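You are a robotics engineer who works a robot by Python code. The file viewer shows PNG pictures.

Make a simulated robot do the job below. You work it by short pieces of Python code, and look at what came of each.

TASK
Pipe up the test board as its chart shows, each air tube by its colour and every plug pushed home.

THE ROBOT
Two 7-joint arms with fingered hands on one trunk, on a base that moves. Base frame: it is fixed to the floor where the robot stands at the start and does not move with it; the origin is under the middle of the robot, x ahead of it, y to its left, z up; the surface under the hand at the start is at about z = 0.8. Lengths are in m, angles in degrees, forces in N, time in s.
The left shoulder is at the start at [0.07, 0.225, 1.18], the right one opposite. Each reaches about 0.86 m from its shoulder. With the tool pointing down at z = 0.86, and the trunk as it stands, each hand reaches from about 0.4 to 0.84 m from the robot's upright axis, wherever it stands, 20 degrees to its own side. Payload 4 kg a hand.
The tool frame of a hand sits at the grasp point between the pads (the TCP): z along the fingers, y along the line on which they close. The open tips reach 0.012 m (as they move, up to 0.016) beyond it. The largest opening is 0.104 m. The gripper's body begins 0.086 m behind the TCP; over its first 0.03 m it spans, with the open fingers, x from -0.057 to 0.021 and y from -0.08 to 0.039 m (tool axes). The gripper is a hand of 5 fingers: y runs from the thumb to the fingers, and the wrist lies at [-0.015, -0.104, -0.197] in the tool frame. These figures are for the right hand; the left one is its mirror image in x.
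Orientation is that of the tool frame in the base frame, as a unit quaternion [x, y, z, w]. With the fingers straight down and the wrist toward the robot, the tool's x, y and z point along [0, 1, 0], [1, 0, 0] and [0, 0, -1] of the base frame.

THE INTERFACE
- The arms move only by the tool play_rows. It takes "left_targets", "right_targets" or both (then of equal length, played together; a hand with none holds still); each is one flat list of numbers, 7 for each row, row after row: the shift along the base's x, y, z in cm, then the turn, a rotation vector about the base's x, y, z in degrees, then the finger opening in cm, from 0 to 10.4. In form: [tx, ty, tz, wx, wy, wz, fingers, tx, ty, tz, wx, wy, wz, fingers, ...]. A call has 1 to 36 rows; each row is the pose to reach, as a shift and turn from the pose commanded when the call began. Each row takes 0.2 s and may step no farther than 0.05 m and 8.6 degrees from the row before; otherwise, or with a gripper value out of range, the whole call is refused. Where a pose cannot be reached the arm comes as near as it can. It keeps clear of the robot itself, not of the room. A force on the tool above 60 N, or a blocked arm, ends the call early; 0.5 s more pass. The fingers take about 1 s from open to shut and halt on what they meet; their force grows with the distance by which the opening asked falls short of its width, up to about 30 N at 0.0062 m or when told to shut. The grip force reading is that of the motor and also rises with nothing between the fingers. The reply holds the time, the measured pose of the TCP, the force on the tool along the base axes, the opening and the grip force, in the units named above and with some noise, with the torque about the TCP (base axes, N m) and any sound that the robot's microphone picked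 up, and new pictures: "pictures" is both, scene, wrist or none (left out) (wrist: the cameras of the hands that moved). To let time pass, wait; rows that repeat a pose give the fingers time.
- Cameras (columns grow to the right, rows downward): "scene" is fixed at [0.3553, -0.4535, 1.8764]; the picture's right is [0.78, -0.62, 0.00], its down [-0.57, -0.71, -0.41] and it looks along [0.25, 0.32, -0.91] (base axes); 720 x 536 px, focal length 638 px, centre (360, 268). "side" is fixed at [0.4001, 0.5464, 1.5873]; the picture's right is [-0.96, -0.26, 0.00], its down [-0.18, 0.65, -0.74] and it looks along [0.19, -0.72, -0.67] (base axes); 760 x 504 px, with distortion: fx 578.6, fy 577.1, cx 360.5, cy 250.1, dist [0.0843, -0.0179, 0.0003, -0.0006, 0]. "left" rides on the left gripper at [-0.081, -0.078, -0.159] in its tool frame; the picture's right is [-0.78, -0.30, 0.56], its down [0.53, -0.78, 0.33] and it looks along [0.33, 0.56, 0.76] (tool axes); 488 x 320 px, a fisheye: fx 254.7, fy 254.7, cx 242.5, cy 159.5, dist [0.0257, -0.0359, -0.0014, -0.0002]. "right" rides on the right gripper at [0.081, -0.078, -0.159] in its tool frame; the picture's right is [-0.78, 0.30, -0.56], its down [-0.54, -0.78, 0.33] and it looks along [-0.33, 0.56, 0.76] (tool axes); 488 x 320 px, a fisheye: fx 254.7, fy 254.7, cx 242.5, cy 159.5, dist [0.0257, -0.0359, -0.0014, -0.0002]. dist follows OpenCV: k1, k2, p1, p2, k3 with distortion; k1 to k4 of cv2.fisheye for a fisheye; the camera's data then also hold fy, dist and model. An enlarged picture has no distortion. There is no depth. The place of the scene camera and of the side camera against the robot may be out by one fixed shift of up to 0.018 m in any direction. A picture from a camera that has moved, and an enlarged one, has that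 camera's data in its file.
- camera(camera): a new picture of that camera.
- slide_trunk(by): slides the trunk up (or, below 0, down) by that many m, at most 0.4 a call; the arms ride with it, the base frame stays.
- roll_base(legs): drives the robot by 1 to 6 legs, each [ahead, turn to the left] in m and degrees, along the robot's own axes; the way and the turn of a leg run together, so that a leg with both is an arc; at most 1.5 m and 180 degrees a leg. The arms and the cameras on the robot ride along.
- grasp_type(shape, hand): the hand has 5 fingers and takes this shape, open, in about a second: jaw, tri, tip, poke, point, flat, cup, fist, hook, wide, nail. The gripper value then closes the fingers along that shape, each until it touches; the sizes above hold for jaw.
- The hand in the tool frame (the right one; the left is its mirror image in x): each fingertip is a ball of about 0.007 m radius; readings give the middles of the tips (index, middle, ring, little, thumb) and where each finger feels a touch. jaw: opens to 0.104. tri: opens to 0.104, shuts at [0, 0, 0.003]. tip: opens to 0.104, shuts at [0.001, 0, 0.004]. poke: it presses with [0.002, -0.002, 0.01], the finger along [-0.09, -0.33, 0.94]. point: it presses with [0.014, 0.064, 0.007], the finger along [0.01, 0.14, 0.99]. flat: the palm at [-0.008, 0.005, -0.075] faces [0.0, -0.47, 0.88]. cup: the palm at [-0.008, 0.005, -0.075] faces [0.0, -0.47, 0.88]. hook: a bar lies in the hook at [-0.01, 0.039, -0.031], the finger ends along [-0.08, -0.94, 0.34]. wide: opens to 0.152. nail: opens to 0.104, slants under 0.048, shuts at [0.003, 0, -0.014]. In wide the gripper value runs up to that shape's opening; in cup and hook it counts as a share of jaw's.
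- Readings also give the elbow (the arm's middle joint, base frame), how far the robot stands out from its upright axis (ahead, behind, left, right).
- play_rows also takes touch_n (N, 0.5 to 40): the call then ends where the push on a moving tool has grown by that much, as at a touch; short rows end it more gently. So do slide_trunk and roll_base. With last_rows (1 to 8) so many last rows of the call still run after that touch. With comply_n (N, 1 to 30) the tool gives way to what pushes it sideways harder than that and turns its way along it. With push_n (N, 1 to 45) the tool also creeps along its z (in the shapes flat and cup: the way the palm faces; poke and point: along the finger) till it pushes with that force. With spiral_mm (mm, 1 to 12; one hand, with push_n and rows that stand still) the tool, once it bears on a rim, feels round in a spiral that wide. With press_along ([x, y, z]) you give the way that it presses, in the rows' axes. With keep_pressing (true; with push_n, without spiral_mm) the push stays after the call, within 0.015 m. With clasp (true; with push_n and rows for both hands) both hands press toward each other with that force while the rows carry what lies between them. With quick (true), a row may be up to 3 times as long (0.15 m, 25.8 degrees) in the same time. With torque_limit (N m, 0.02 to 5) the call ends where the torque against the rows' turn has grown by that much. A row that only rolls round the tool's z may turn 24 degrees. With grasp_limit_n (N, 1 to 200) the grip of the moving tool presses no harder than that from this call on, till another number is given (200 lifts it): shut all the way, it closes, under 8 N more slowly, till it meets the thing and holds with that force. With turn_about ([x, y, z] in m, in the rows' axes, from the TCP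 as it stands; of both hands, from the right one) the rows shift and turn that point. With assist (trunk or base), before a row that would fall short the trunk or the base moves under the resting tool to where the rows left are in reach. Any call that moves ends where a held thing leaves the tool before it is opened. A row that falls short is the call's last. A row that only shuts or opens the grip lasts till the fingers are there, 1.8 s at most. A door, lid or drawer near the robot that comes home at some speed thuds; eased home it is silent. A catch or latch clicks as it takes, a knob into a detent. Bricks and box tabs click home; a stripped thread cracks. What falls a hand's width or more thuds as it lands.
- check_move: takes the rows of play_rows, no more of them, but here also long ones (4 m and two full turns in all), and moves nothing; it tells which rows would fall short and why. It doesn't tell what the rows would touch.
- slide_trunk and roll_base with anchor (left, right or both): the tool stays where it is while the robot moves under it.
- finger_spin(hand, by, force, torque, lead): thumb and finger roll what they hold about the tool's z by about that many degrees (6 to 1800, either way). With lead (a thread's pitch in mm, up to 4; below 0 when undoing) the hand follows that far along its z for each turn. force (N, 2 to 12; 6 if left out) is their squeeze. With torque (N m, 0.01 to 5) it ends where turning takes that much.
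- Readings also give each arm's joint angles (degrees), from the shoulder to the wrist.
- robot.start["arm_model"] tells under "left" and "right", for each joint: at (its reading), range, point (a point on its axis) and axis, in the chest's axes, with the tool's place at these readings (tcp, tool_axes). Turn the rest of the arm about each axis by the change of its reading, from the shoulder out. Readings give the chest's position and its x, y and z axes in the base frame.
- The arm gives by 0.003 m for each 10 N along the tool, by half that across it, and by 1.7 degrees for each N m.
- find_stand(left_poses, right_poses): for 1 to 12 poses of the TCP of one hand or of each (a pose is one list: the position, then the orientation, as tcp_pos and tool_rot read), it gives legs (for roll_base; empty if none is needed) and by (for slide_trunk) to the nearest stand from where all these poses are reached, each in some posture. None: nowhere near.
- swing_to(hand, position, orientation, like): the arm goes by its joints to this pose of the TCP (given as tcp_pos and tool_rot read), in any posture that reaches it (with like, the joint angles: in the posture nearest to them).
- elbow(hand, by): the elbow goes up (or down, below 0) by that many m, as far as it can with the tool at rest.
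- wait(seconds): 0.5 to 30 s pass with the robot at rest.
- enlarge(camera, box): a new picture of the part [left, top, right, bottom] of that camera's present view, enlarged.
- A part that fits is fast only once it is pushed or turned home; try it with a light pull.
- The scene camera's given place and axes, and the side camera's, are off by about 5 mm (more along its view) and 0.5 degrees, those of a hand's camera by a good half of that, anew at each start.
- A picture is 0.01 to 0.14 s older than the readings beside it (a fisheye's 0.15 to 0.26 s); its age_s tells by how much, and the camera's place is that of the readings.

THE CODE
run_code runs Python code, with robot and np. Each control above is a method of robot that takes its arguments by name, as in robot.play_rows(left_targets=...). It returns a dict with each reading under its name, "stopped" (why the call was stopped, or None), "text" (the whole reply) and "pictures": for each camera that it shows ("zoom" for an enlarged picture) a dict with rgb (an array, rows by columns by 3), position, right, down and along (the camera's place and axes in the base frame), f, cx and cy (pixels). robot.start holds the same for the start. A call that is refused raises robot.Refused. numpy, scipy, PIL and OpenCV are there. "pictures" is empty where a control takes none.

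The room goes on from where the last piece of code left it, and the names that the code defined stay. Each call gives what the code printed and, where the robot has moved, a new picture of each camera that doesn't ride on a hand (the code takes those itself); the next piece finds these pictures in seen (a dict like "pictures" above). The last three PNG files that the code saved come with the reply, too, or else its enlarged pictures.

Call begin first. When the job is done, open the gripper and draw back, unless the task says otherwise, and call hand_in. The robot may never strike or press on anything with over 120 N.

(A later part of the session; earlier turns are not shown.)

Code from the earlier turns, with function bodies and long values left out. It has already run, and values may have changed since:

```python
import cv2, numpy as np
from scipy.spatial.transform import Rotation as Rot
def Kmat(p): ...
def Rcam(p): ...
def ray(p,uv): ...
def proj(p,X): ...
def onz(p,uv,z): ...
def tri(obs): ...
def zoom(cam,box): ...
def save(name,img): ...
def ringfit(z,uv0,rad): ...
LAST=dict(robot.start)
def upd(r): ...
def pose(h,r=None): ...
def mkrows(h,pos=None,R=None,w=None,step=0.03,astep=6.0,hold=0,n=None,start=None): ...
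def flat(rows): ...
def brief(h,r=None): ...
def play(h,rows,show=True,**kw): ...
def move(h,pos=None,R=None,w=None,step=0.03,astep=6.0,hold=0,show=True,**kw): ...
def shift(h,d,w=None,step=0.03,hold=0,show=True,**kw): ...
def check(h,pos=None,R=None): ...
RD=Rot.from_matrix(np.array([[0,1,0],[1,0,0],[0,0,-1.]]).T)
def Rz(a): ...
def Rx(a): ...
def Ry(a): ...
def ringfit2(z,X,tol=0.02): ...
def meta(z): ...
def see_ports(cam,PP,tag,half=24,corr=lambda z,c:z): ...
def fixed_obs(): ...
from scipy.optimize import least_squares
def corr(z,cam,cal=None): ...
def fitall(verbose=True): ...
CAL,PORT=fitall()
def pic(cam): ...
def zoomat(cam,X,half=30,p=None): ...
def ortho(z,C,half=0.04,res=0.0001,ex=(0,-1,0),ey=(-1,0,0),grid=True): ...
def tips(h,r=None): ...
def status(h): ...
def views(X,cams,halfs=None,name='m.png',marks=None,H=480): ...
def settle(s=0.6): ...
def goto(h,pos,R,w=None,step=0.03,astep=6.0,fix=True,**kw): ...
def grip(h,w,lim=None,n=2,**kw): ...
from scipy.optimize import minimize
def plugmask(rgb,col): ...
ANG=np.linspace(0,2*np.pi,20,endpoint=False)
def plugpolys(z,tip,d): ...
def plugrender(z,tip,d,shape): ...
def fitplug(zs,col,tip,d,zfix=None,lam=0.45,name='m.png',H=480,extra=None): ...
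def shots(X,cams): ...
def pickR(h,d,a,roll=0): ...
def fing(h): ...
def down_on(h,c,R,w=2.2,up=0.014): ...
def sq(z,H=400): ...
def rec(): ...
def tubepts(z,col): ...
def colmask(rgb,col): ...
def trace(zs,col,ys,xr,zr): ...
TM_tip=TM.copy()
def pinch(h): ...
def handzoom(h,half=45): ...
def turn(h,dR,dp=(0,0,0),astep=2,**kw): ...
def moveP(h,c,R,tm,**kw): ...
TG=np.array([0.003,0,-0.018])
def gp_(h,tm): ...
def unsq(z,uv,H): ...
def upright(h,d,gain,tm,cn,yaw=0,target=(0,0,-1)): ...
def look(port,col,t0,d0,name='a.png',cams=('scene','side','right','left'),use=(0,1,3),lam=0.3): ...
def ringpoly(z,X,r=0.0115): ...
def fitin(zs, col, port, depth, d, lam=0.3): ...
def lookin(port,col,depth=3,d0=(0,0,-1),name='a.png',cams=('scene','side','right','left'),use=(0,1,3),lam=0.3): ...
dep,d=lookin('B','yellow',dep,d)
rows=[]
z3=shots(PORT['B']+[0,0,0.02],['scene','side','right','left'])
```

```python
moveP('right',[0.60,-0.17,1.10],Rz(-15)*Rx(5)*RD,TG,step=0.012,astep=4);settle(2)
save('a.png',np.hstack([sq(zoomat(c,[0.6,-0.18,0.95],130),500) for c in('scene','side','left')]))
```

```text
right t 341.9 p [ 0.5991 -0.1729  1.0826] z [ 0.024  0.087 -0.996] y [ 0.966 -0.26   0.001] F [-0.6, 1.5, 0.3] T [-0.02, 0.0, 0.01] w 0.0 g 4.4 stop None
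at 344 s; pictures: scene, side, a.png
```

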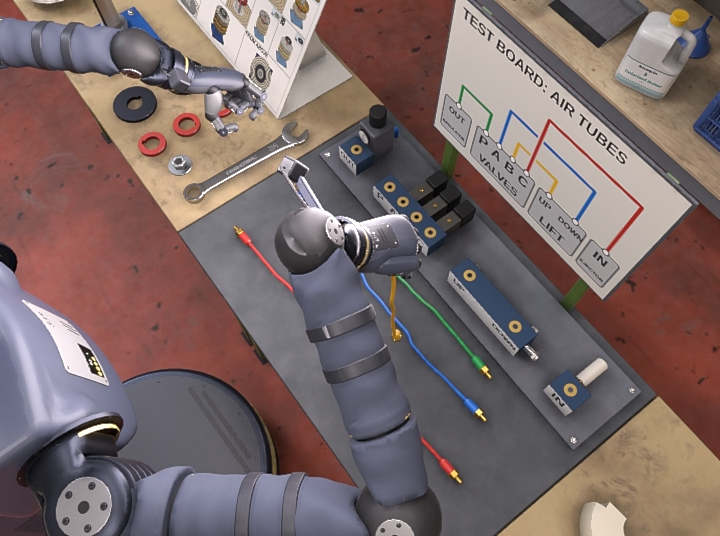

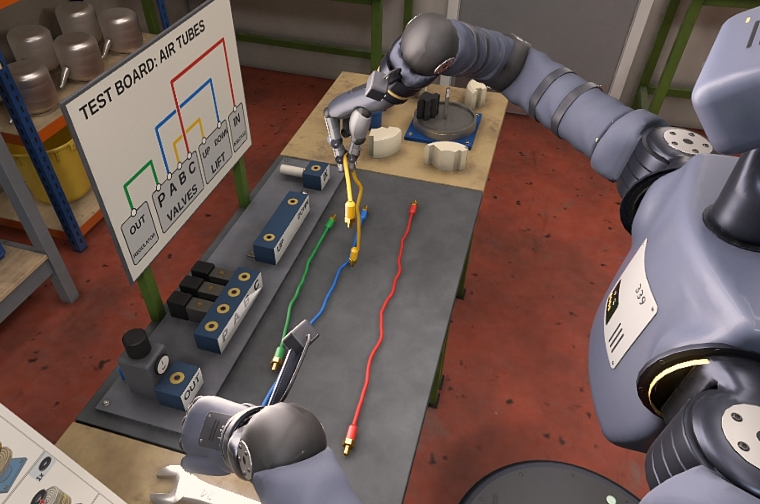

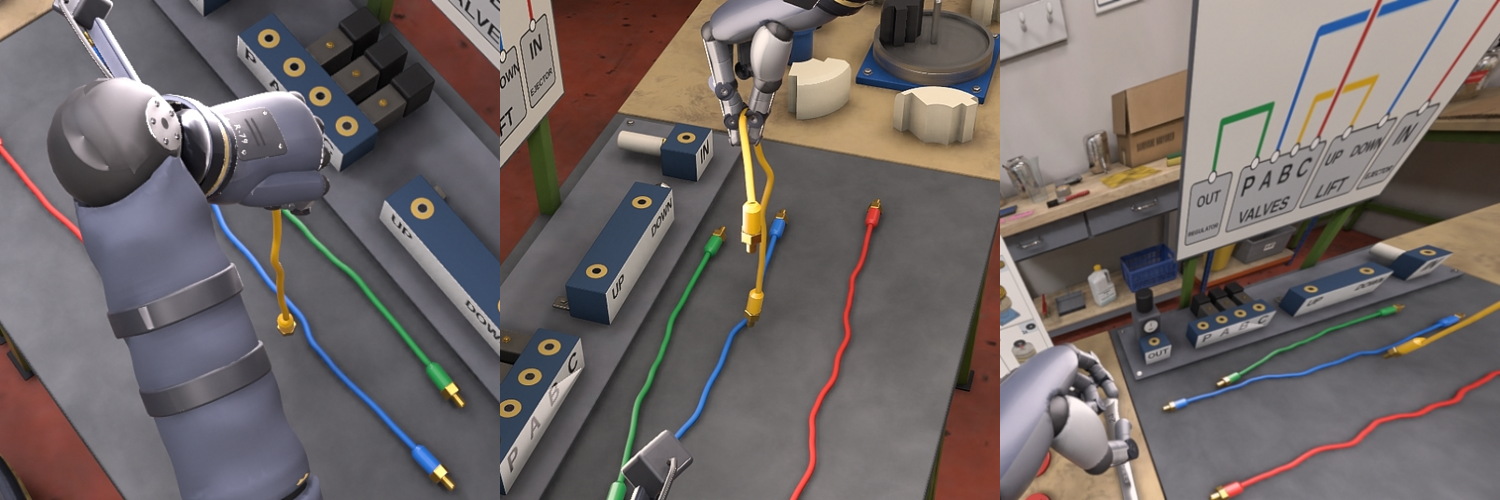

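```python
move('left',[0.56,0.16,0.95],Rx(-30)*RD,step=0.02);settle()
upd(robot.grasp_type(shape='tri',hand='left'));grip('left',3.2,200,n=3,show=False)
moveP('right',[0.63,-0.10,1.17],Rz(-15)*Rx(20)*RD,TG,step=0.012,astep=4);settle(3);status('right')
cg=gp_('right',TG)
zs=[zoomat(c,cg+[0,-0.05,-0.2],70) for c in('scene','side','left')]
save('a.png',np.hstack([sq(z,500) for z in zs]))
```

```text
left t 347.9 p [0.5604 0.159  0.9498] z [ 0.    -0.492 -0.87 ] y [1. 0. 0.] F [-0.9, -0.6, 0.3] T [0.02, 0.0, 0.01] w 0.0242 g 0.1 stop None
right t 353.5 p [ 0.631  -0.0962  1.1508] z [ 0.083  0.332 -0.94 ] y [ 0.966 -0.259 -0.006] F [0.4, 0.4, -0.3] T [-0.01, -0.05, 0.01] w 0.0 g 3.8 stop None
right t 356.5 p [ 0.6308 -0.0967  1.1505] z [ 0.084  0.332 -0.94 ] y [ 0.965 -0.261 -0.006] F [0.1, 0.0, 0.8] T [-0.05, 0.0, -0.01] w 0.0 g 4.1 stop None
 joints [99.4, 34.3, -60.3, 102.9, 70.0, -99.8, 83.5] elbow [0.43, -0.3961, 1.163] chest [0.079, -0.0001, 1.1083]
 index [ 0.6357 -0.0864  1.1503] thumb [ 0.6273 -0.0942  1.1465] tool [0.0105, 0.002, 0.004] [0.0, -0.004, 0.0043]
at 357 s; pictures: scene, side, a.png
```

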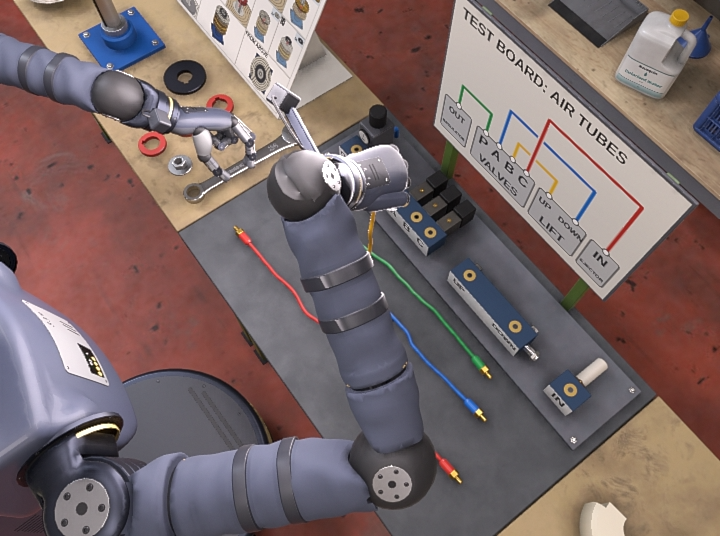

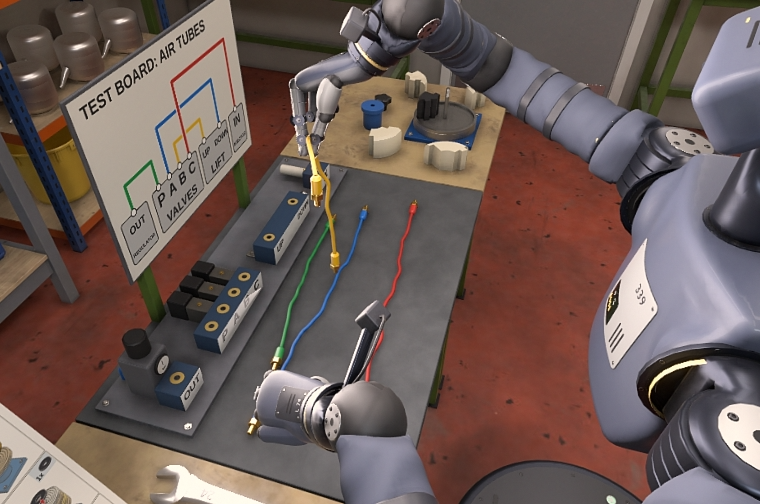

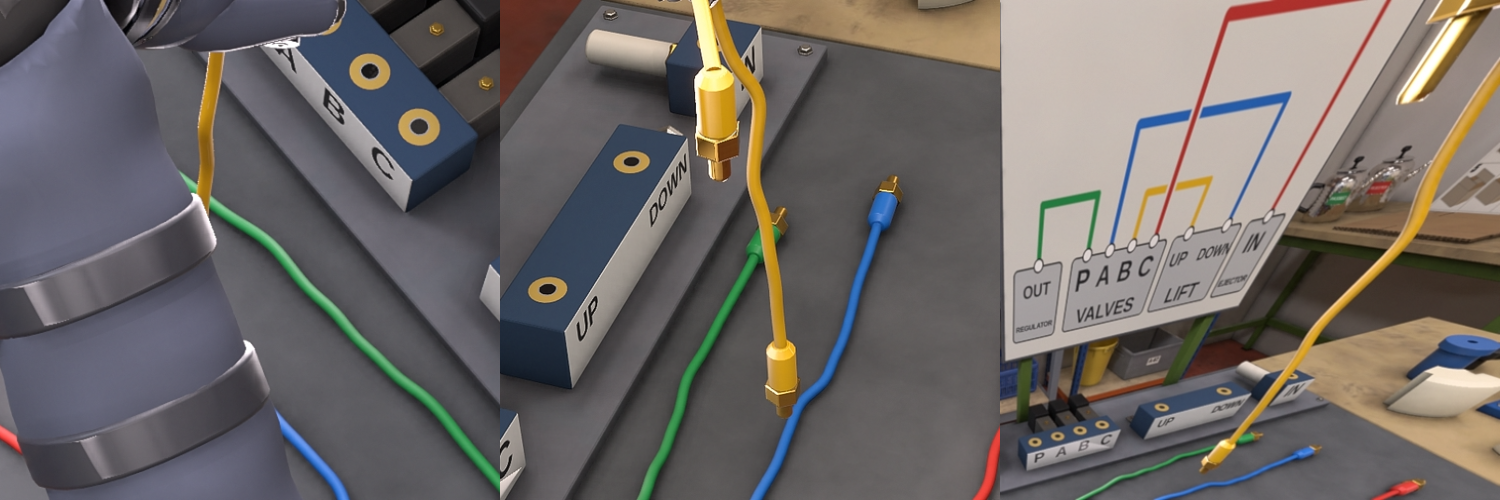

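```python
tp_,e=tri([(zs[1],unsq(zs[1],(285,415),500)),(zs[2],unsq(zs[2],(203,469),500))]);print(tp_,e)
TM=TM_tip
RV=Rx(-32)*RD;c=tp_+[0,0,0.031]
print(check('left',c-RV.apply(TM)+[0,0.05,0],RV))
goto('left',c-RV.apply(TM)+[0,0.05,0.0],RV,step=0.015);settle(1)
tip,d=fitplug(shots(c,['scene','side','left'])[1:],'yellow',tp_,[0,0,-1],lam=0.3,name='a.png',H=450)
```

```text
[ 0.6068 -0.1147  0.9   ] [1.2, 1.2]
every row is in reach
left fingertips at the last pose, as now bent (base frame): [[0.629, -0.072, 0.934], [0.63, -0.056, 0.925], [0.6, -0.011, 0.966], [0.599, 0.002, 0.966], [0.583, -0.063, 0.931]]
left t 364.3 p [ 0.6072 -0.0623  0.9346] z [-0.003 -0.533 -0.846] y [ 1.    -0.002 -0.002] F [-0.4, -0.2, 0.7] T [0.02, 0.02, 0.0] w 0.0302 g 0.1 stop None
plug tip [ 0.5924 -0.1073  0.944 ] dir [-0.635  0.578 -0.513] score 284
at 365 s; pictures: scene, side, a.png
```

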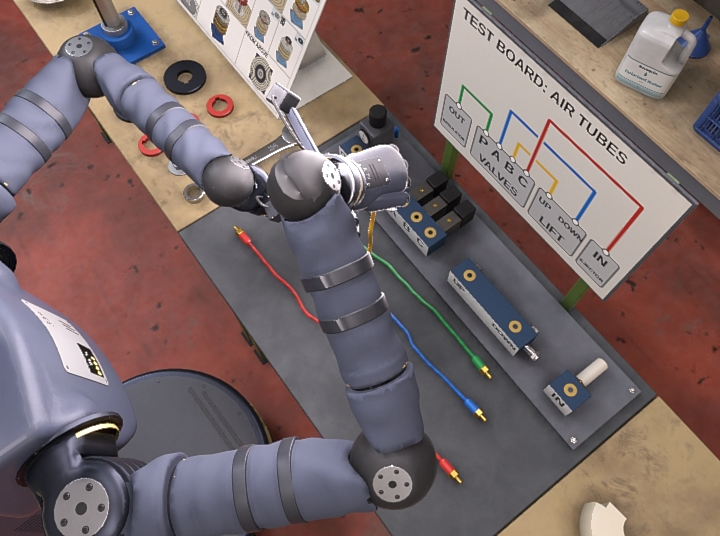

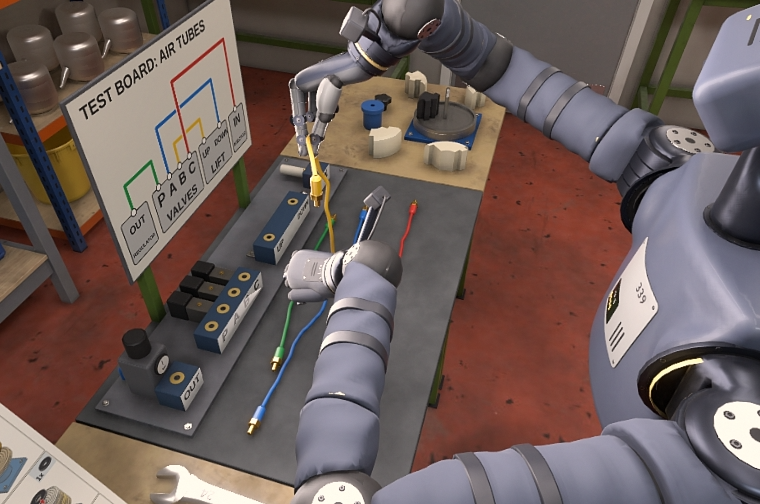

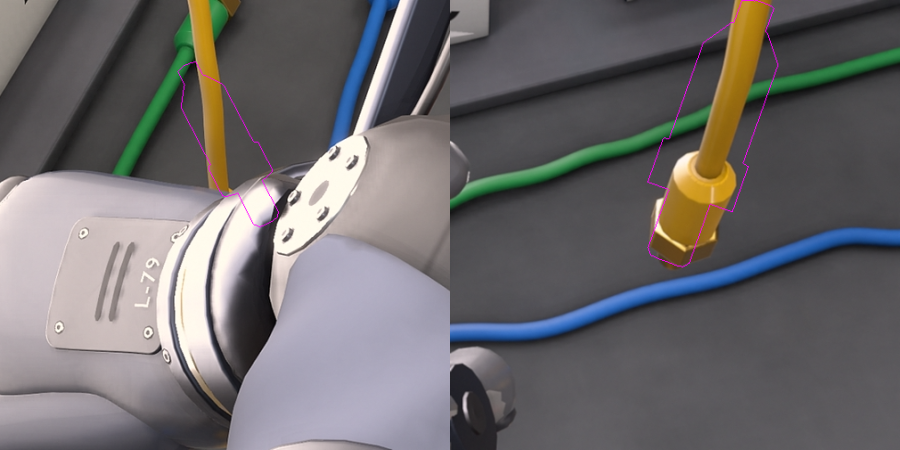

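```python
zl=zoomat('left',c,55)
tip,d=fitplug([zs[1],zs[2],zl],'yellow',tp_,[0,0,-1],lam=0.3,name='a.png',H=400)
def gripR(h,d,a,yaw=0):
    # hand pose in which the plug direction d makes the angle a with the tool's x, tip toward the little finger
    s=1 if h=='left' else -1
    R=Rz(yaw)*Rx(-s*(90-a))*RD
    ax=np.cross([0,0,-1],d);n=np.linalg.norm(ax)
    return Rot.from_rotvec(ax/n*np.arcsin(n))*R if n>1e-6 else R
if abs(d[2])>0.97 and np.linalg.norm(tip-tp_)<0.006:
    RV=gripR('left',d,58);c=tip-d*0.031
    goto('left',c-RV.apply(TM),RV,step=0.008);settle(1)
    a=sq(handzoom('left'),450)
    grip('left',0,7);settle();fing('left')
    save('b.png',np.hstack([a,sq(handzoom('left'),450)]))
```

```text
plug tip [ 0.6068 -0.1182  0.8971] dir [-0.151  0.299 -0.942] score 572
at 365 s; pictures: a.png
```

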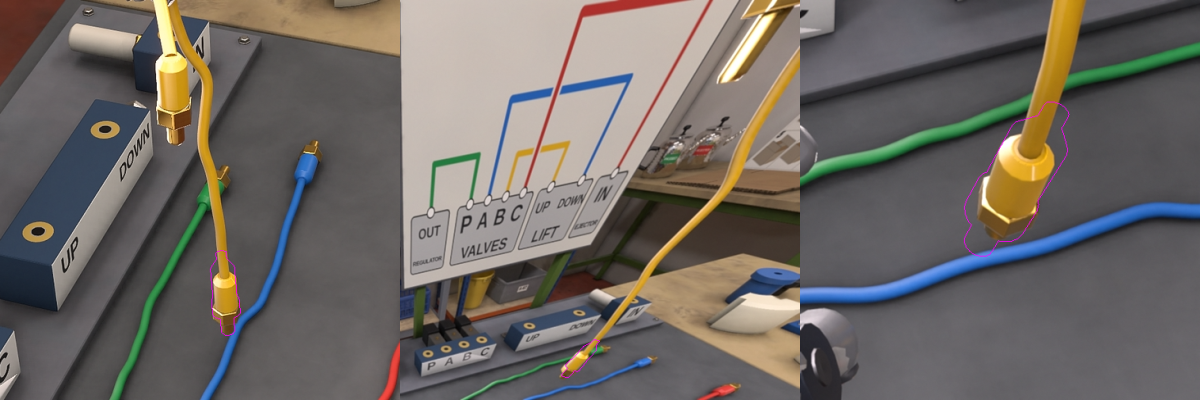

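```python
t1,e=tri([(zs[1],unsq(zs[1],(285,413),500)),(zs[2],unsq(zs[2],(203,469),500)),(zl,unsq(zl,(195,232),400))]);print(t1,e)
t2,e=tri([(zs[1],unsq(zs[1],(280,345),500)),(zs[2],unsq(zs[2],(229,441),500)),(zl,unsq(zl,(229,146),400))]);print(t2,e,np.linalg.norm(t1-t2))
d=(t1-t2)/np.linalg.norm(t1-t2);print(d)
tip,d=fitplug([zs[1],zs[2],zl],'yellow',t1,d,lam=1.0,name='a.png',H=400)
```

```text
[ 0.6115 -0.1271  0.8895] [1.8, 1.8, 0.4]
[ 0.6144 -0.1314  0.9287] [2.0, 1.2, 1.5] 0.03951958569931968
[-0.0719  0.1103 -0.9913]
plug tip [ 0.6112 -0.1272  0.8887] dir [-0.02   0.039 -0.999] score 531
at 365 s; pictures: a.png
```

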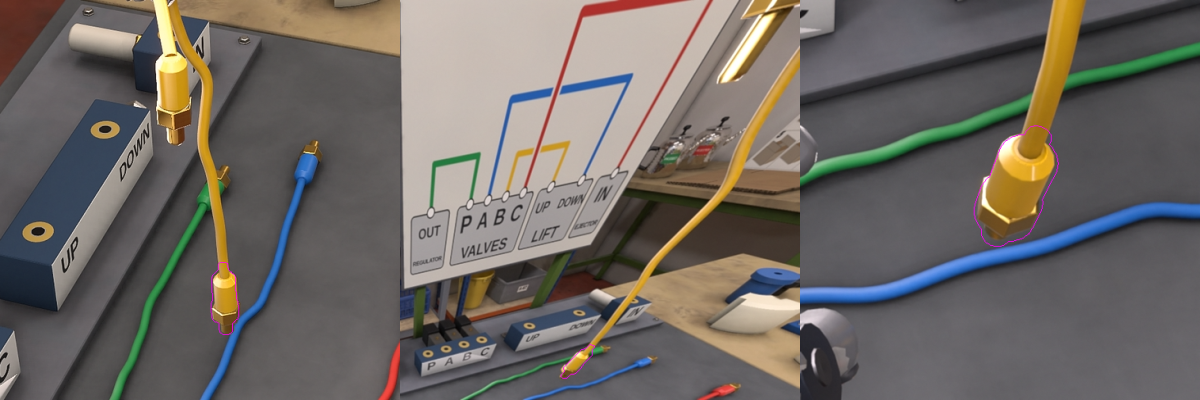

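```python
RV=gripR('left',np.array([0,0,-1.]),58);c=tip-d*0.031
goto('left',c-RV.apply(TM)+[0,0.008,0],RV,step=0.008);settle(1)
zl2=zoomat('left',c,55)
tip,d=fitplug([zs[1],zl,zl2],'yellow',tip,d,lam=1.0,name='a.png',H=400)
p,R=pose('left');print('plug centre in tool',R.inv().apply(tip-d*0.031-p))
```

```text
left t 369.0 p [ 0.6146 -0.1181  0.9217] z [ 0.002 -0.529 -0.849] y [1.    0.002 0.001] F [0.3, 0.4, 0.3] T [-0.01, -0.04, 0.0] w 0.0302 g 0.0 stop None
plug tip [ 0.6116 -0.1286  0.8908] dir [-0.028  0.04  -0.999] score 369
plug centre in tool [-0.01   -0.0022  0.0062]
at 370 s; pictures: scene, side, a.png
```

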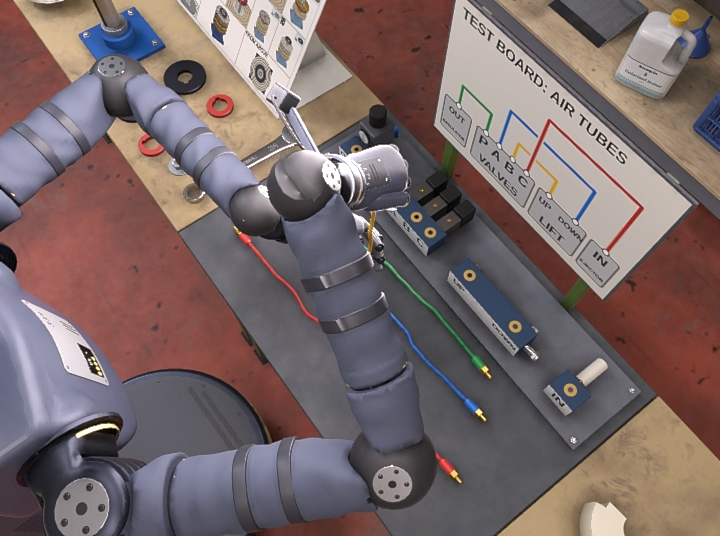

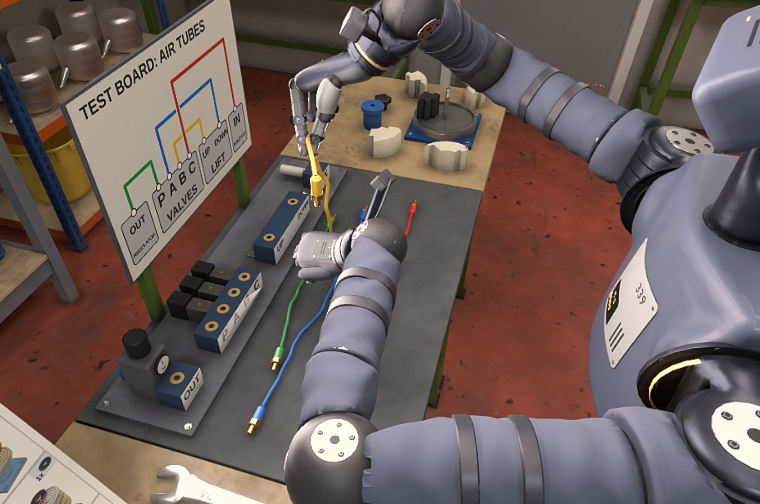

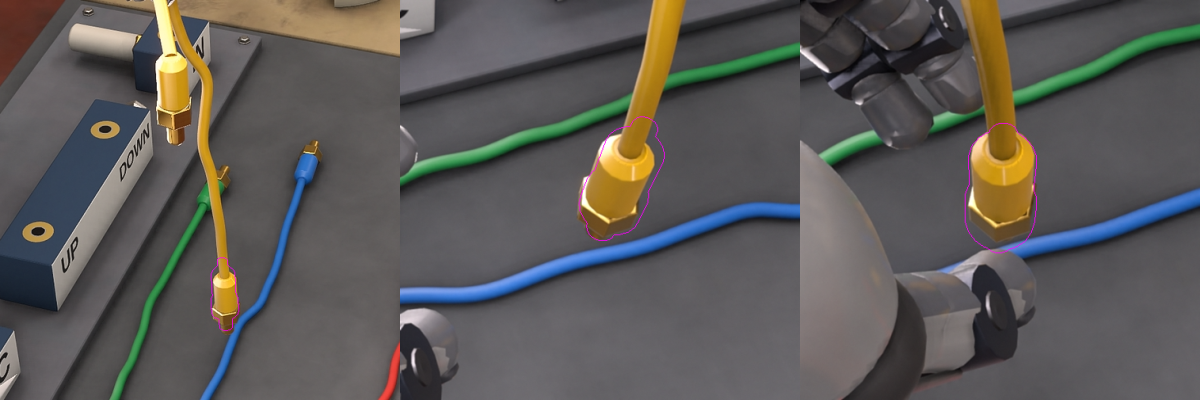

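```python
tip=np.array([0.613,-0.1288,0.8875]);c=tip-d*0.031
goto('left',c-RV.apply(TM),RV,step=0.004);settle(1)
a=sq(handzoom('left'),400)
grip('left',0,7);settle();fing('left');b=sq(handzoom('left'),400)
grip('left',0,12);settle(2);fing('left')
save('b.png',np.hstack([a,b,sq(handzoom('left'),400)]))
```

```text
left t 372.6 p [ 0.6132 -0.1294  0.9213] z [-0.002 -0.528 -0.849] y [ 1.    -0.005  0.002] F [-0.1, -0.6, 0.5] T [-0.02, 0.01, -0.01] w 0.0302 g 0.0 stop None
left t 375.1 p [ 0.6134 -0.1294  0.9211] z [-0.002 -0.528 -0.849] y [ 1.    -0.005  0.002] F [0.3, 0.4, 0.7] T [0.06, 0.0, -0.01] w 0.0089 g 4.9 stop None
  w 0.0097 g 4.7 tips [-0.0086, 0.0068, 0.0044] [0.0093, 0.0109, 0.0044] [0.0005, -0.0135, 0.0021] touch [[-0.0046, 0.0025, 0.0013], [0.0075, 0.0064, 0.0046], None, None, [0.0009, -0.0085, 0.0017]]
left t 376.5 p [ 0.6134 -0.1295  0.9211] z [-0.002 -0.528 -0.849] y [ 1.    -0.005  0.002] F [-0.3, -0.7, -0.1] T [-0.03, 0.04, 0.03] w 0.0084 g 8.5 stop None
  w 0.0082 g 8.5 tips [-0.008, 0.0058, 0.0041] [0.0093, 0.0109, 0.0044] [-0.0004, -0.0126, 0.0016] touch [[-0.0052, 0.0023, 0.0022], [0.0081, 0.0056, 0.0044], None, None, [0.0022, -0.0083, 0.0022]]
at 379 s; pictures: scene, side, b.png
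```

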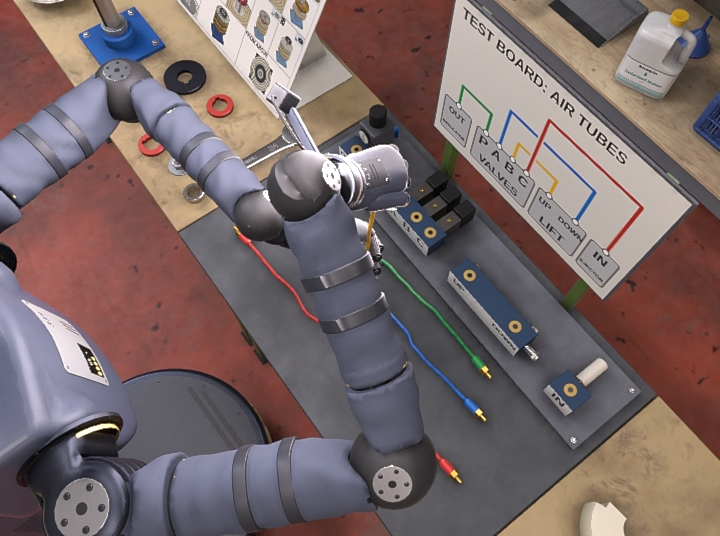

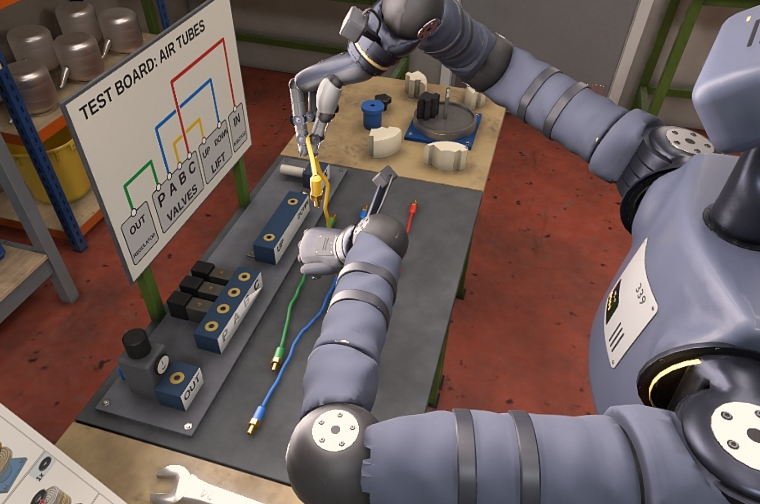

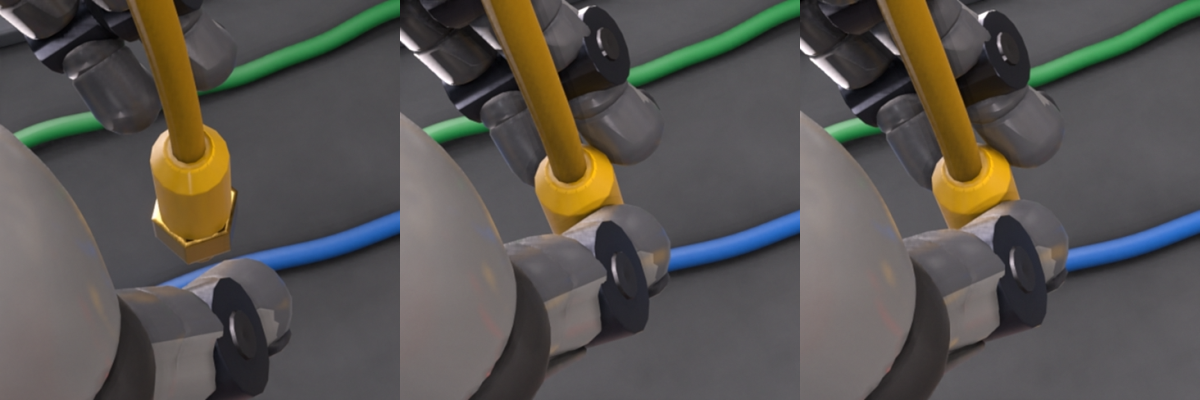

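```python
def move2(pl,Rl,pr,Rr,step=0.01,astep=3,**kw):
    n=max(len(mkrows('left',pl,Rl,step=step,astep=astep)),len(mkrows('right',pr,Rr,step=step,astep=astep)));n=min(n,36)
    a=mkrows('left',pl,Rl,n=n);b=mkrows('right',pr,Rr,n=n)
    r=upd(robot.play_rows(left_targets=flat(a),right_targets=flat(b),**kw));brief('left');brief('right');return r
def shift2(dl,dr=None,**kw):
    dr=dl if dr is None else dr
    return move2(pose('left')[0]+np.array(dl),None,pose('right')[0]+np.array(dr),None,**kw)
dl=PORT['UP']+[0,0,0.03]-tip;print(dl)
print(check('left',pose('left')[0]+dl,None).split('\n')[0],check('right',pose('right')[0]+dl+[-0.015,-0.02,-0.02],None).split('\n')[0])
shift2([0,0,0],[-0.015,-0.02,-0.02]);settle();fing('left')
shift2(dl);settle(1);fing('left')
c=pinch('left')
z3=shots(c+[0,0,-0.012],['scene','side','right','left'])
save('a.png',np.hstack([sq(z,400) for z in z3]))
```

```text
[ 0.1605 -0.0907 -0.0043]
every row is in reach every row is in reach
left t 379.7 p [ 0.6134 -0.1297  0.9208] z [-0.002 -0.528 -0.849] y [ 1.    -0.005  0.002] F [0.4, 0.6, 0.1] T [0.0, -0.04, 0.0] w 0.0084 g 8.3 stop None
right t 379.7 p [ 0.6164 -0.1174  1.13  ] z [ 0.084  0.332 -0.94 ] y [ 0.965 -0.261 -0.006] F [-0.3, 0.0, 1.1] T [-0.05, 0.02, -0.03] w 0.0 g 3.8 stop None
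  w 0.0083 g 8.6 tips [-0.0085, 0.0061, 0.0039] [0.0093, 0.0109, 0.0044] [-0.0004, -0.0126, 0.0016] touch [[-0.0048, 0.0028, 0.0013], [0.0081, 0.0061, 0.0039], None, None, [0.002, -0.0072, 0.001]]
left t 384.7 p [ 0.7737 -0.2199  0.916 ] z [-0.002 -0.528 -0.849] y [ 1.    -0.005  0.002] F [0.2, -0.1, 0.1] T [-0.01, 0.0, -0.05] w 0.0084 g 8.4 stop None
right t 384.7 p [ 0.7766 -0.2057  1.1279] z [ 0.086  0.331 -0.94 ] y [ 0.966 -0.257 -0.003] F [-0.5, 0.3, -0.3] T [-0.04, -0.01, 0.06] w 0.0 g 4.1 stop None
  w 0.0084 g 8.4 tips [-0.0085, 0.0061, 0.0039] [0.0093, 0.0109, 0.0044] [-0.0004, -0.0126, 0.0016] touch [[-0.0061, 0.0017, 0.0004], [0.0089, 0.0059, 0.0044], None, None, [0.003, -0.0069, 0.0017]]
at 386 s; pictures: scene, side, a.png
```

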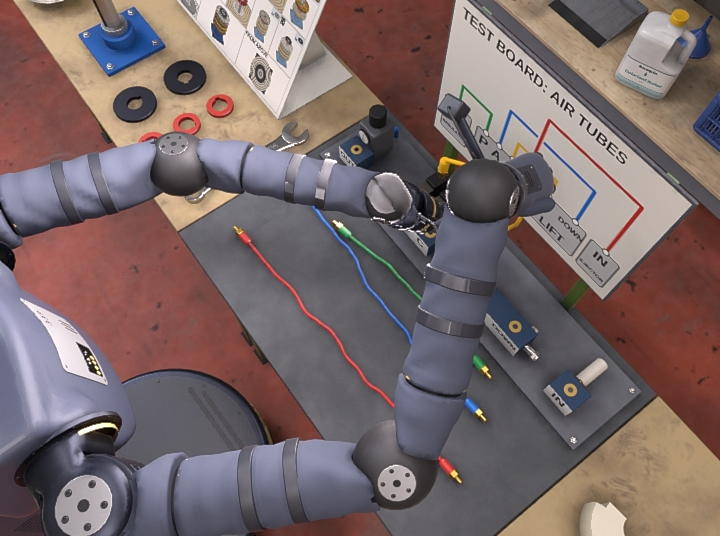

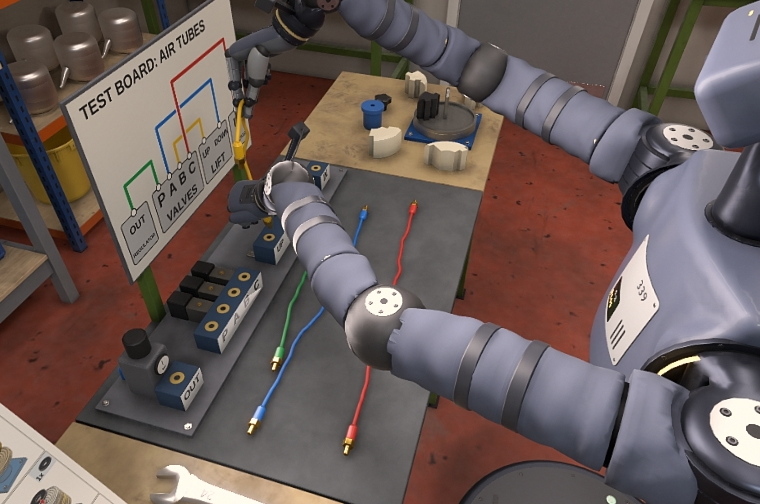

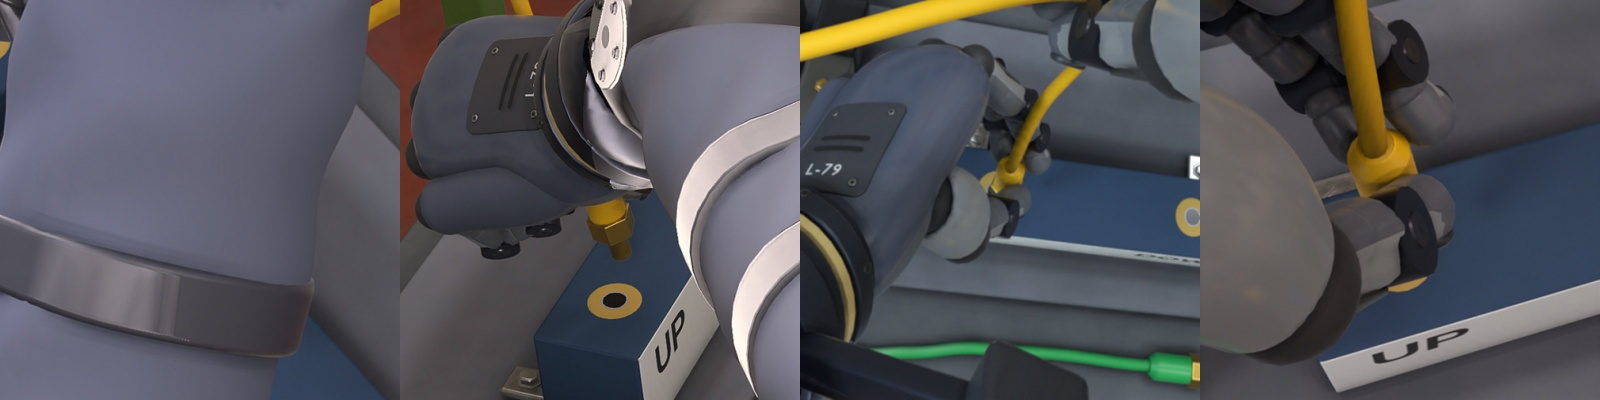

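```python
cg=gp_('right',TG);Rr_=pose('right')[1]
Rn=Rz(-45)*Rx(10)*RD
print(check('right',cg-Rn.apply(TG),Rn).split('\n')[0])
moveP('right',cg,Rn,TG,astep=3);settle()
r=upd(robot.elbow(hand='right',by=0.08));status('right');fing('left')
z3=shots(pinch('left')+[0,0,-0.012],['scene','side','right','left'])
save('a.png',np.hstack([sq(z,400) for z in z3]))
```

```text
every row is in reach
right t 388.5 p [ 0.7774 -0.21    1.1265] z [ 0.121  0.119 -0.985] y [ 0.71  -0.705  0.002] F [0.5, 0.1, 0.4] T [0.01, 0.02, -0.01] w 0.0 g 3.8 stop None
right t 390.4 p [ 0.7761 -0.2095  1.1269] z [ 0.122  0.122 -0.985] y [ 0.706 -0.708  0.   ] F [0.5, -0.2, 0.6] T [-0.02, -0.03, 0.0] w 0.0 g 4.2 stop None
 joints [120.0, 24.8, -105.5, 65.1, 79.7, -86.0, 85.2] elbow [0.4192, -0.3476, 1.2573] chest [0.0794, 0.0003, 1.1095]
 index [ 0.7853 -0.2031  1.1248] thumb [ 0.7738 -0.2061  1.1227] tool [0.0105, 0.002, 0.004] [0.0, -0.004, 0.0043]
  w 0.0078 g 8.4 tips [-0.0085, 0.0061, 0.0039] [0.0093, 0.0109, 0.0044] [-0.001, -0.013, 0.0028] touch [[-0.0054, 0.0022, 0.0], [0.0066, 0.0061, 0.0039], None, None, [0.0008, -0.0077, 0.0029]]
at 391 s; pictures: scene, side, a.png
```

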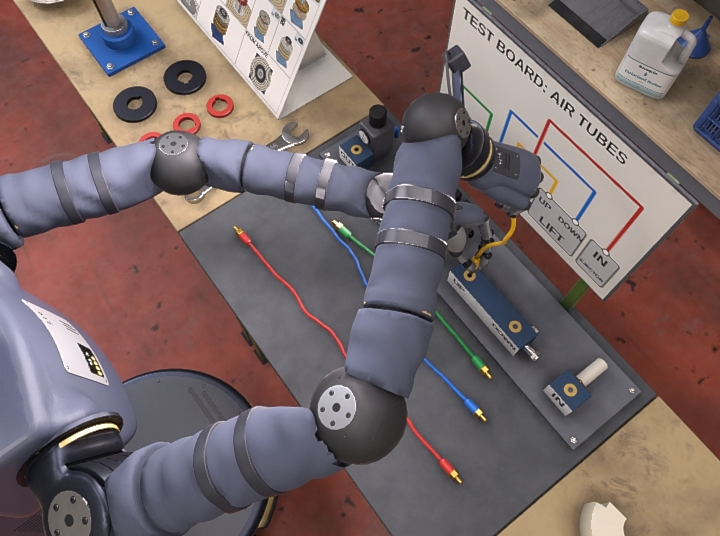

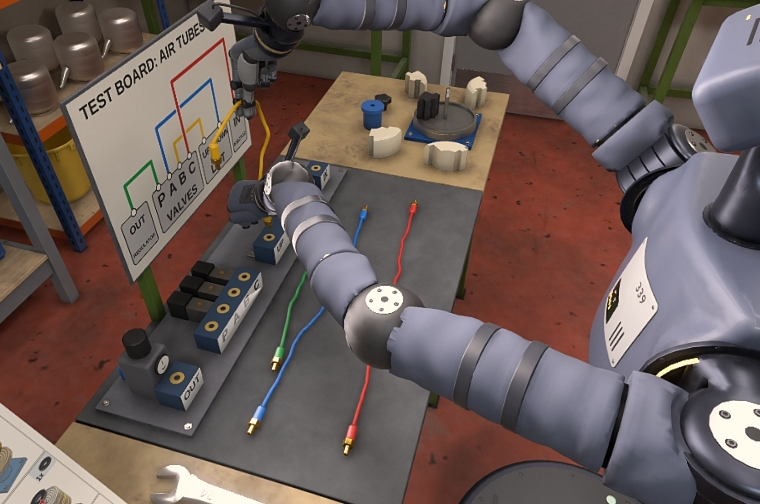

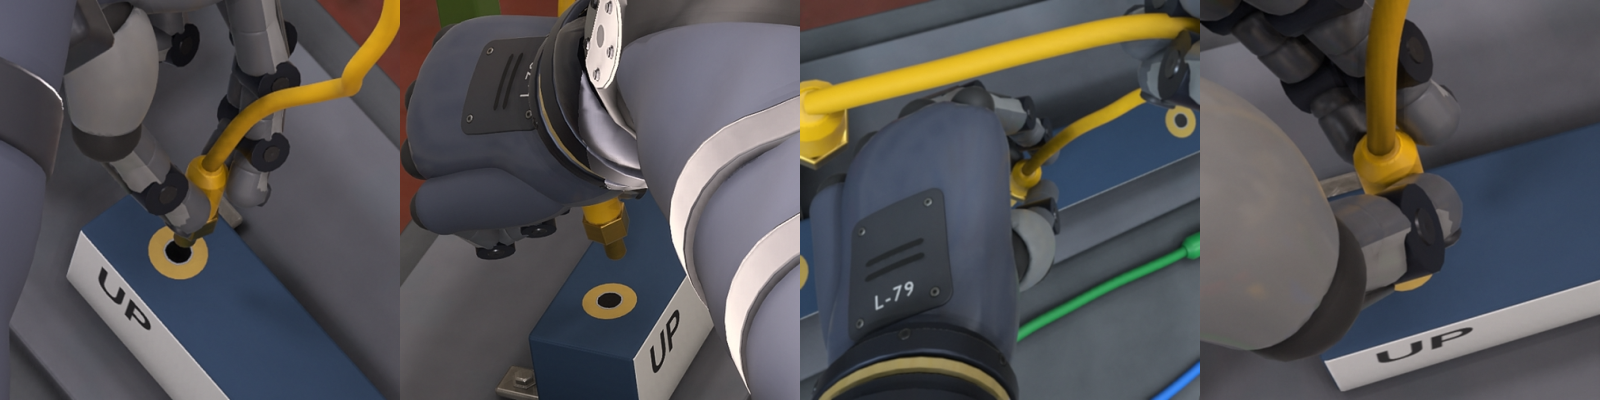

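```python
c=pinch('left')+[0,0,-0.018]
z3=[zoomat('scene',c,18),zoomat('side',c,18),zoomat('left',c+[0,0,0.02],35)]
save('a.png',np.hstack([sq(z,500) for z in z3]))
```

```text
at 391 s; pictures: a.png
```

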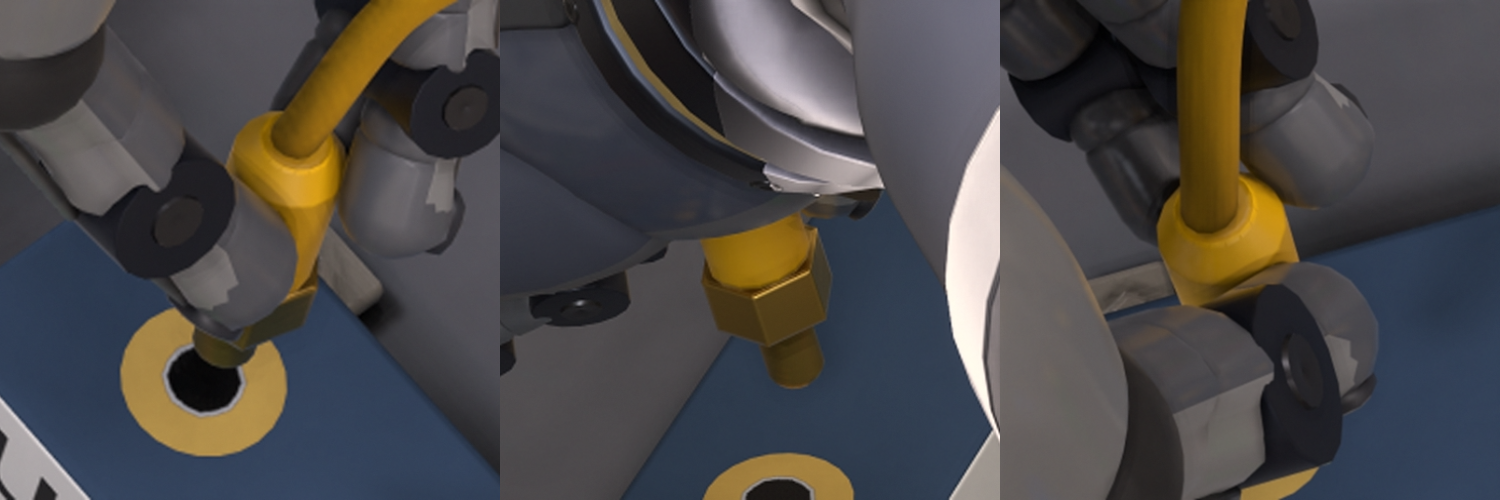

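```python
def fitkp(zs,kps,t0,d0=(0,0,-1),H=500,name='a.png'):
    d0=np.array(d0,float);a=np.cross(d0,[0.31,0.52,0.8]);a/=np.linalg.norm(a);b=np.cross(d0,a)
    def un(x):
        dd=d0+a*x[3]+b*x[4];return np.array(t0)+x[:3],dd/np.linalg.norm(dd)
    def res(x):
        t,dd=un(x);o=[]
        for i,s,uv in kps:
            z=zs[i];X=t-dd*s/1000;o+=list((proj(z,X)-np.array(unsq(z,uv,H)))/z['f']*np.dot(X-z['position'],z['along'])*1000)
        return o
    s=least_squares(res,np.zeros(5),x_scale=0.01);t,dd=un(s.x);print('tip',t,'dir',dd.round(3),'res',s.fun.round(1))
    if name: overlay(zs,t,dd,name)
    return t,dd
def overlay(zs,t,dd,name,H=400):
    out=[]
    for z in zs:
        im=z['rgb'].copy();cs,_=cv2.findContours(plugrender(z,t,dd,im.shape[:2]),cv2.RETR_EXTERNAL,cv2.CHAIN_APPROX_NONE)
        cv2.drawContours(im,cs,-1,(255,0,255),1);q=dict(z);q['rgb']=im;out.append(sq(q,H))
    save(name,np.hstack(out))
tip,d=fitkp(z3,[(0,0,(222,346)),(0,47,(299,135)),(1,0,(298,369)),(1,22,(258,252)),(2,47,(210,208))],c)
p,R=pose('left');tipT=R.inv().apply(tip-p);dT=R.inv().apply(d);print('in tool',tipT,dT,'to port',(tip-PORT['UP'])*1000)
```

```text
tip [ 0.7691 -0.2228  0.8758] dir [-0.137 -0.087 -0.987] res [-0.   0.  -0.2 -0.1  0.1  0.  -0.2  0.   0.2 -0.1]
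in tool [ 0.019  -0.0044  0.0357] [ 0.4461 -0.1377  0.8843] to port [-4.4209 -3.2897 22.6383]
at 391 s; pictures: a.png
```

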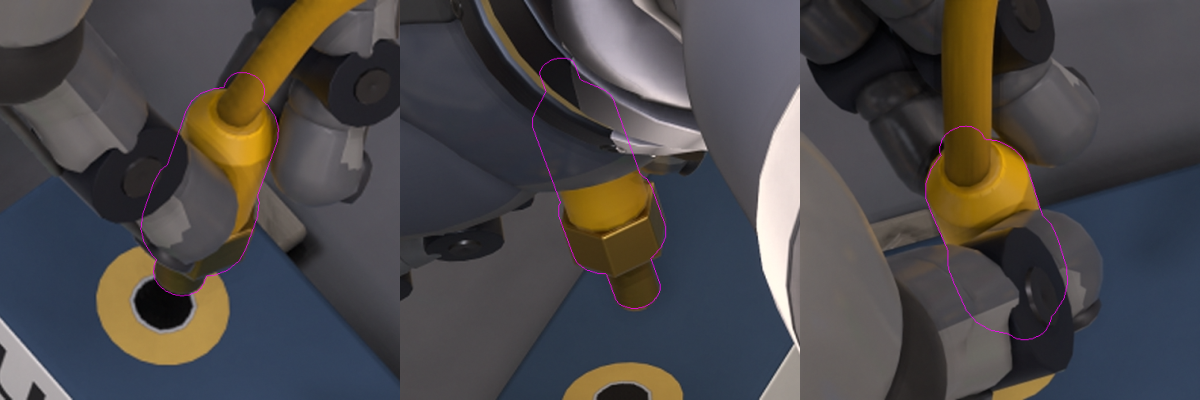

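```python
def vertR(h,dT):
    p,R=pose(h);dd=R.apply(dT);ax=np.cross(dd,[0,0,-1]);n=np.linalg.norm(ax)
    return Rot.from_rotvec(ax/n*np.arcsin(n))*R
RI=vertR('left',dT)
shift('right',[0,0,-0.02],step=0.005,show=False)
goto('left',PORT['UP']+[0,0,0.004]-RI.apply(tipT),RI,step=0.004,astep=2);fing('left')
c=PORT['UP']+[0,0,0.02]
z3=[zoomat('scene',c,18),zoomat('side',c,18),zoomat('left',c+[0,0,0.02],35)]
p,R=pose('left');overlay(z3,p+R.apply(tipT),R.apply(dT),'a.png',H=500)
```

```text
left t 395.8 p [ 0.7717 -0.22    0.8975] z [ 0.118 -0.449 -0.886] y [ 0.99  -0.012  0.138] F [0.2, 0.7, 0.7] T [-0.01, 0.01, 0.0] w 0.0095 g 8.5 stop None
  w 0.0095 g 8.5 tips [-0.0085, 0.0061, 0.0039] [0.0102, 0.0098, 0.0035] [0.0003, -0.0139, 0.0025] touch [[-0.0056, 0.0032, 0.0006], [0.008, 0.0063, 0.0028], None, None, [0.001, -0.008, 0.0022]]
at 396 s; pictures: scene, side, a.png
```

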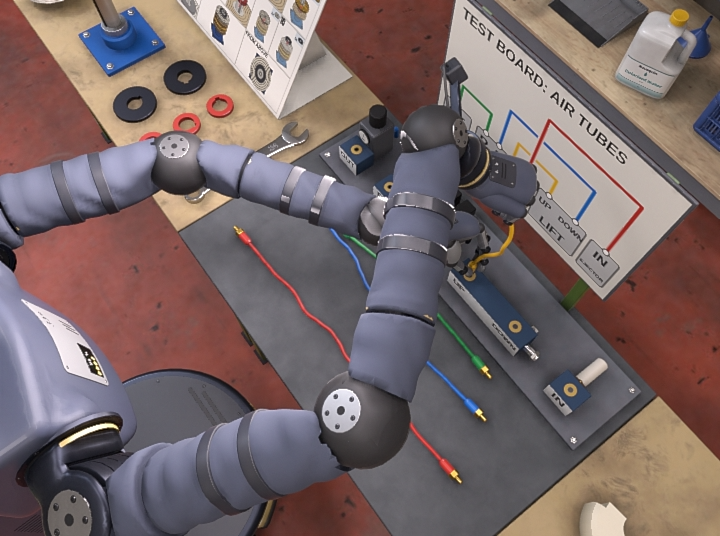

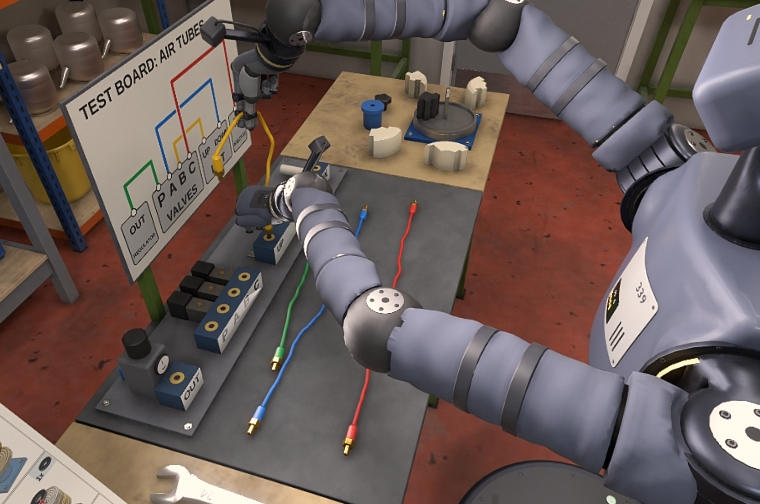

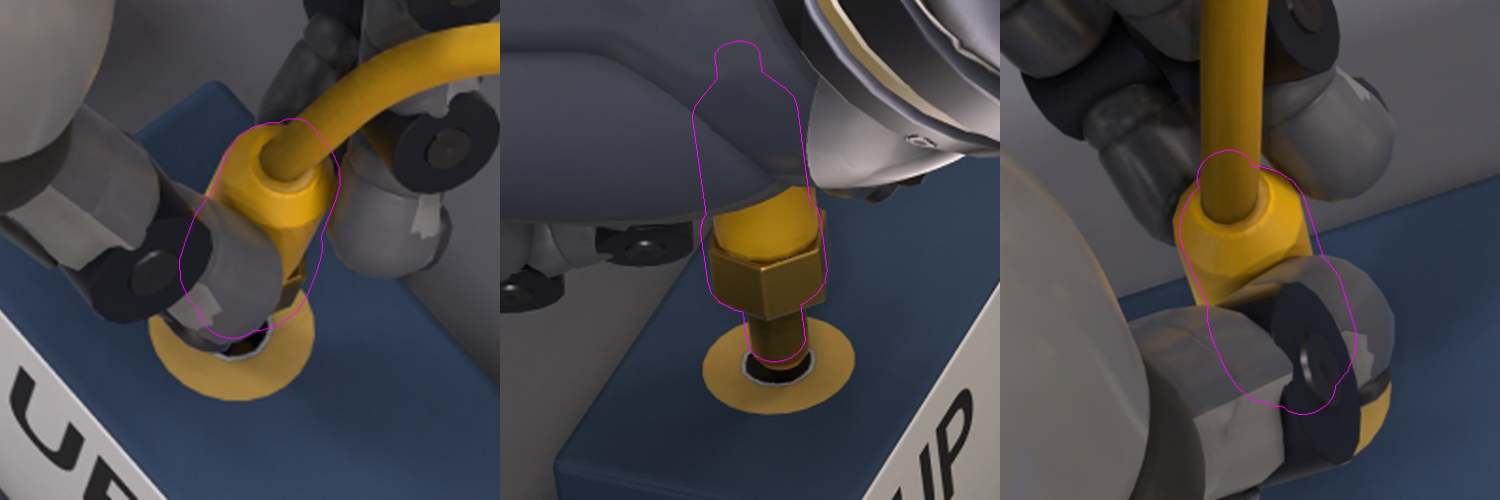

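```python
def tipnow(h):
    p,R=pose(h);return p+R.apply(tipT)
def portview(port,h,name='a.png'):
    c=PORT[port]+[0,0,0.02]
    z3=[zoomat('scene',c,18),zoomat('side',c,18),zoomat(h,c+[0,0,0.01],35)]
    p,R=pose(h);overlay(z3,p+R.apply(tipT),R.apply(dT),name,H=450);return z3
r=shift('left',[0.0003,0,-0.017],step=0.001,touch_n=3);settle();fing('left');print('tip-port',(tipnow('left')-PORT['UP'])*1000,LAST['left_mean force'],[l for l in r['text'].split('\n') if 'sound' in l or 'click' in l])
z3=portview('UP','left')
```

```text
left t 398.1 p [ 0.7742 -0.2204  0.8942] z [ 0.118 -0.449 -0.886] y [ 0.99  -0.012  0.138] F [0.3, 0.0, 1.7] T [0.0, 0.0, -0.03] w 0.0081 g 10.2 stop stopped in row 9 (left hand): the force on the tool changed by as much as was asked; the commanded pose now lies on the row's line, as far along as the tool got
  w 0.008 g 11.2 tips [-0.0085, 0.0061, 0.0039] [0.0088, 0.0103, 0.0031] [-0.001, -0.0123, 0.0013] touch [[-0.0056, 0.0029, 0.0014], [0.0084, 0.0048, 0.0028], None, None, [0.0006, -0.007, 0.0019]]
tip-port [1.9446 0.0764 0.4513] [-0.22, 0.34, 1.44] []
at 399 s; pictures: scene, side, a.png
```

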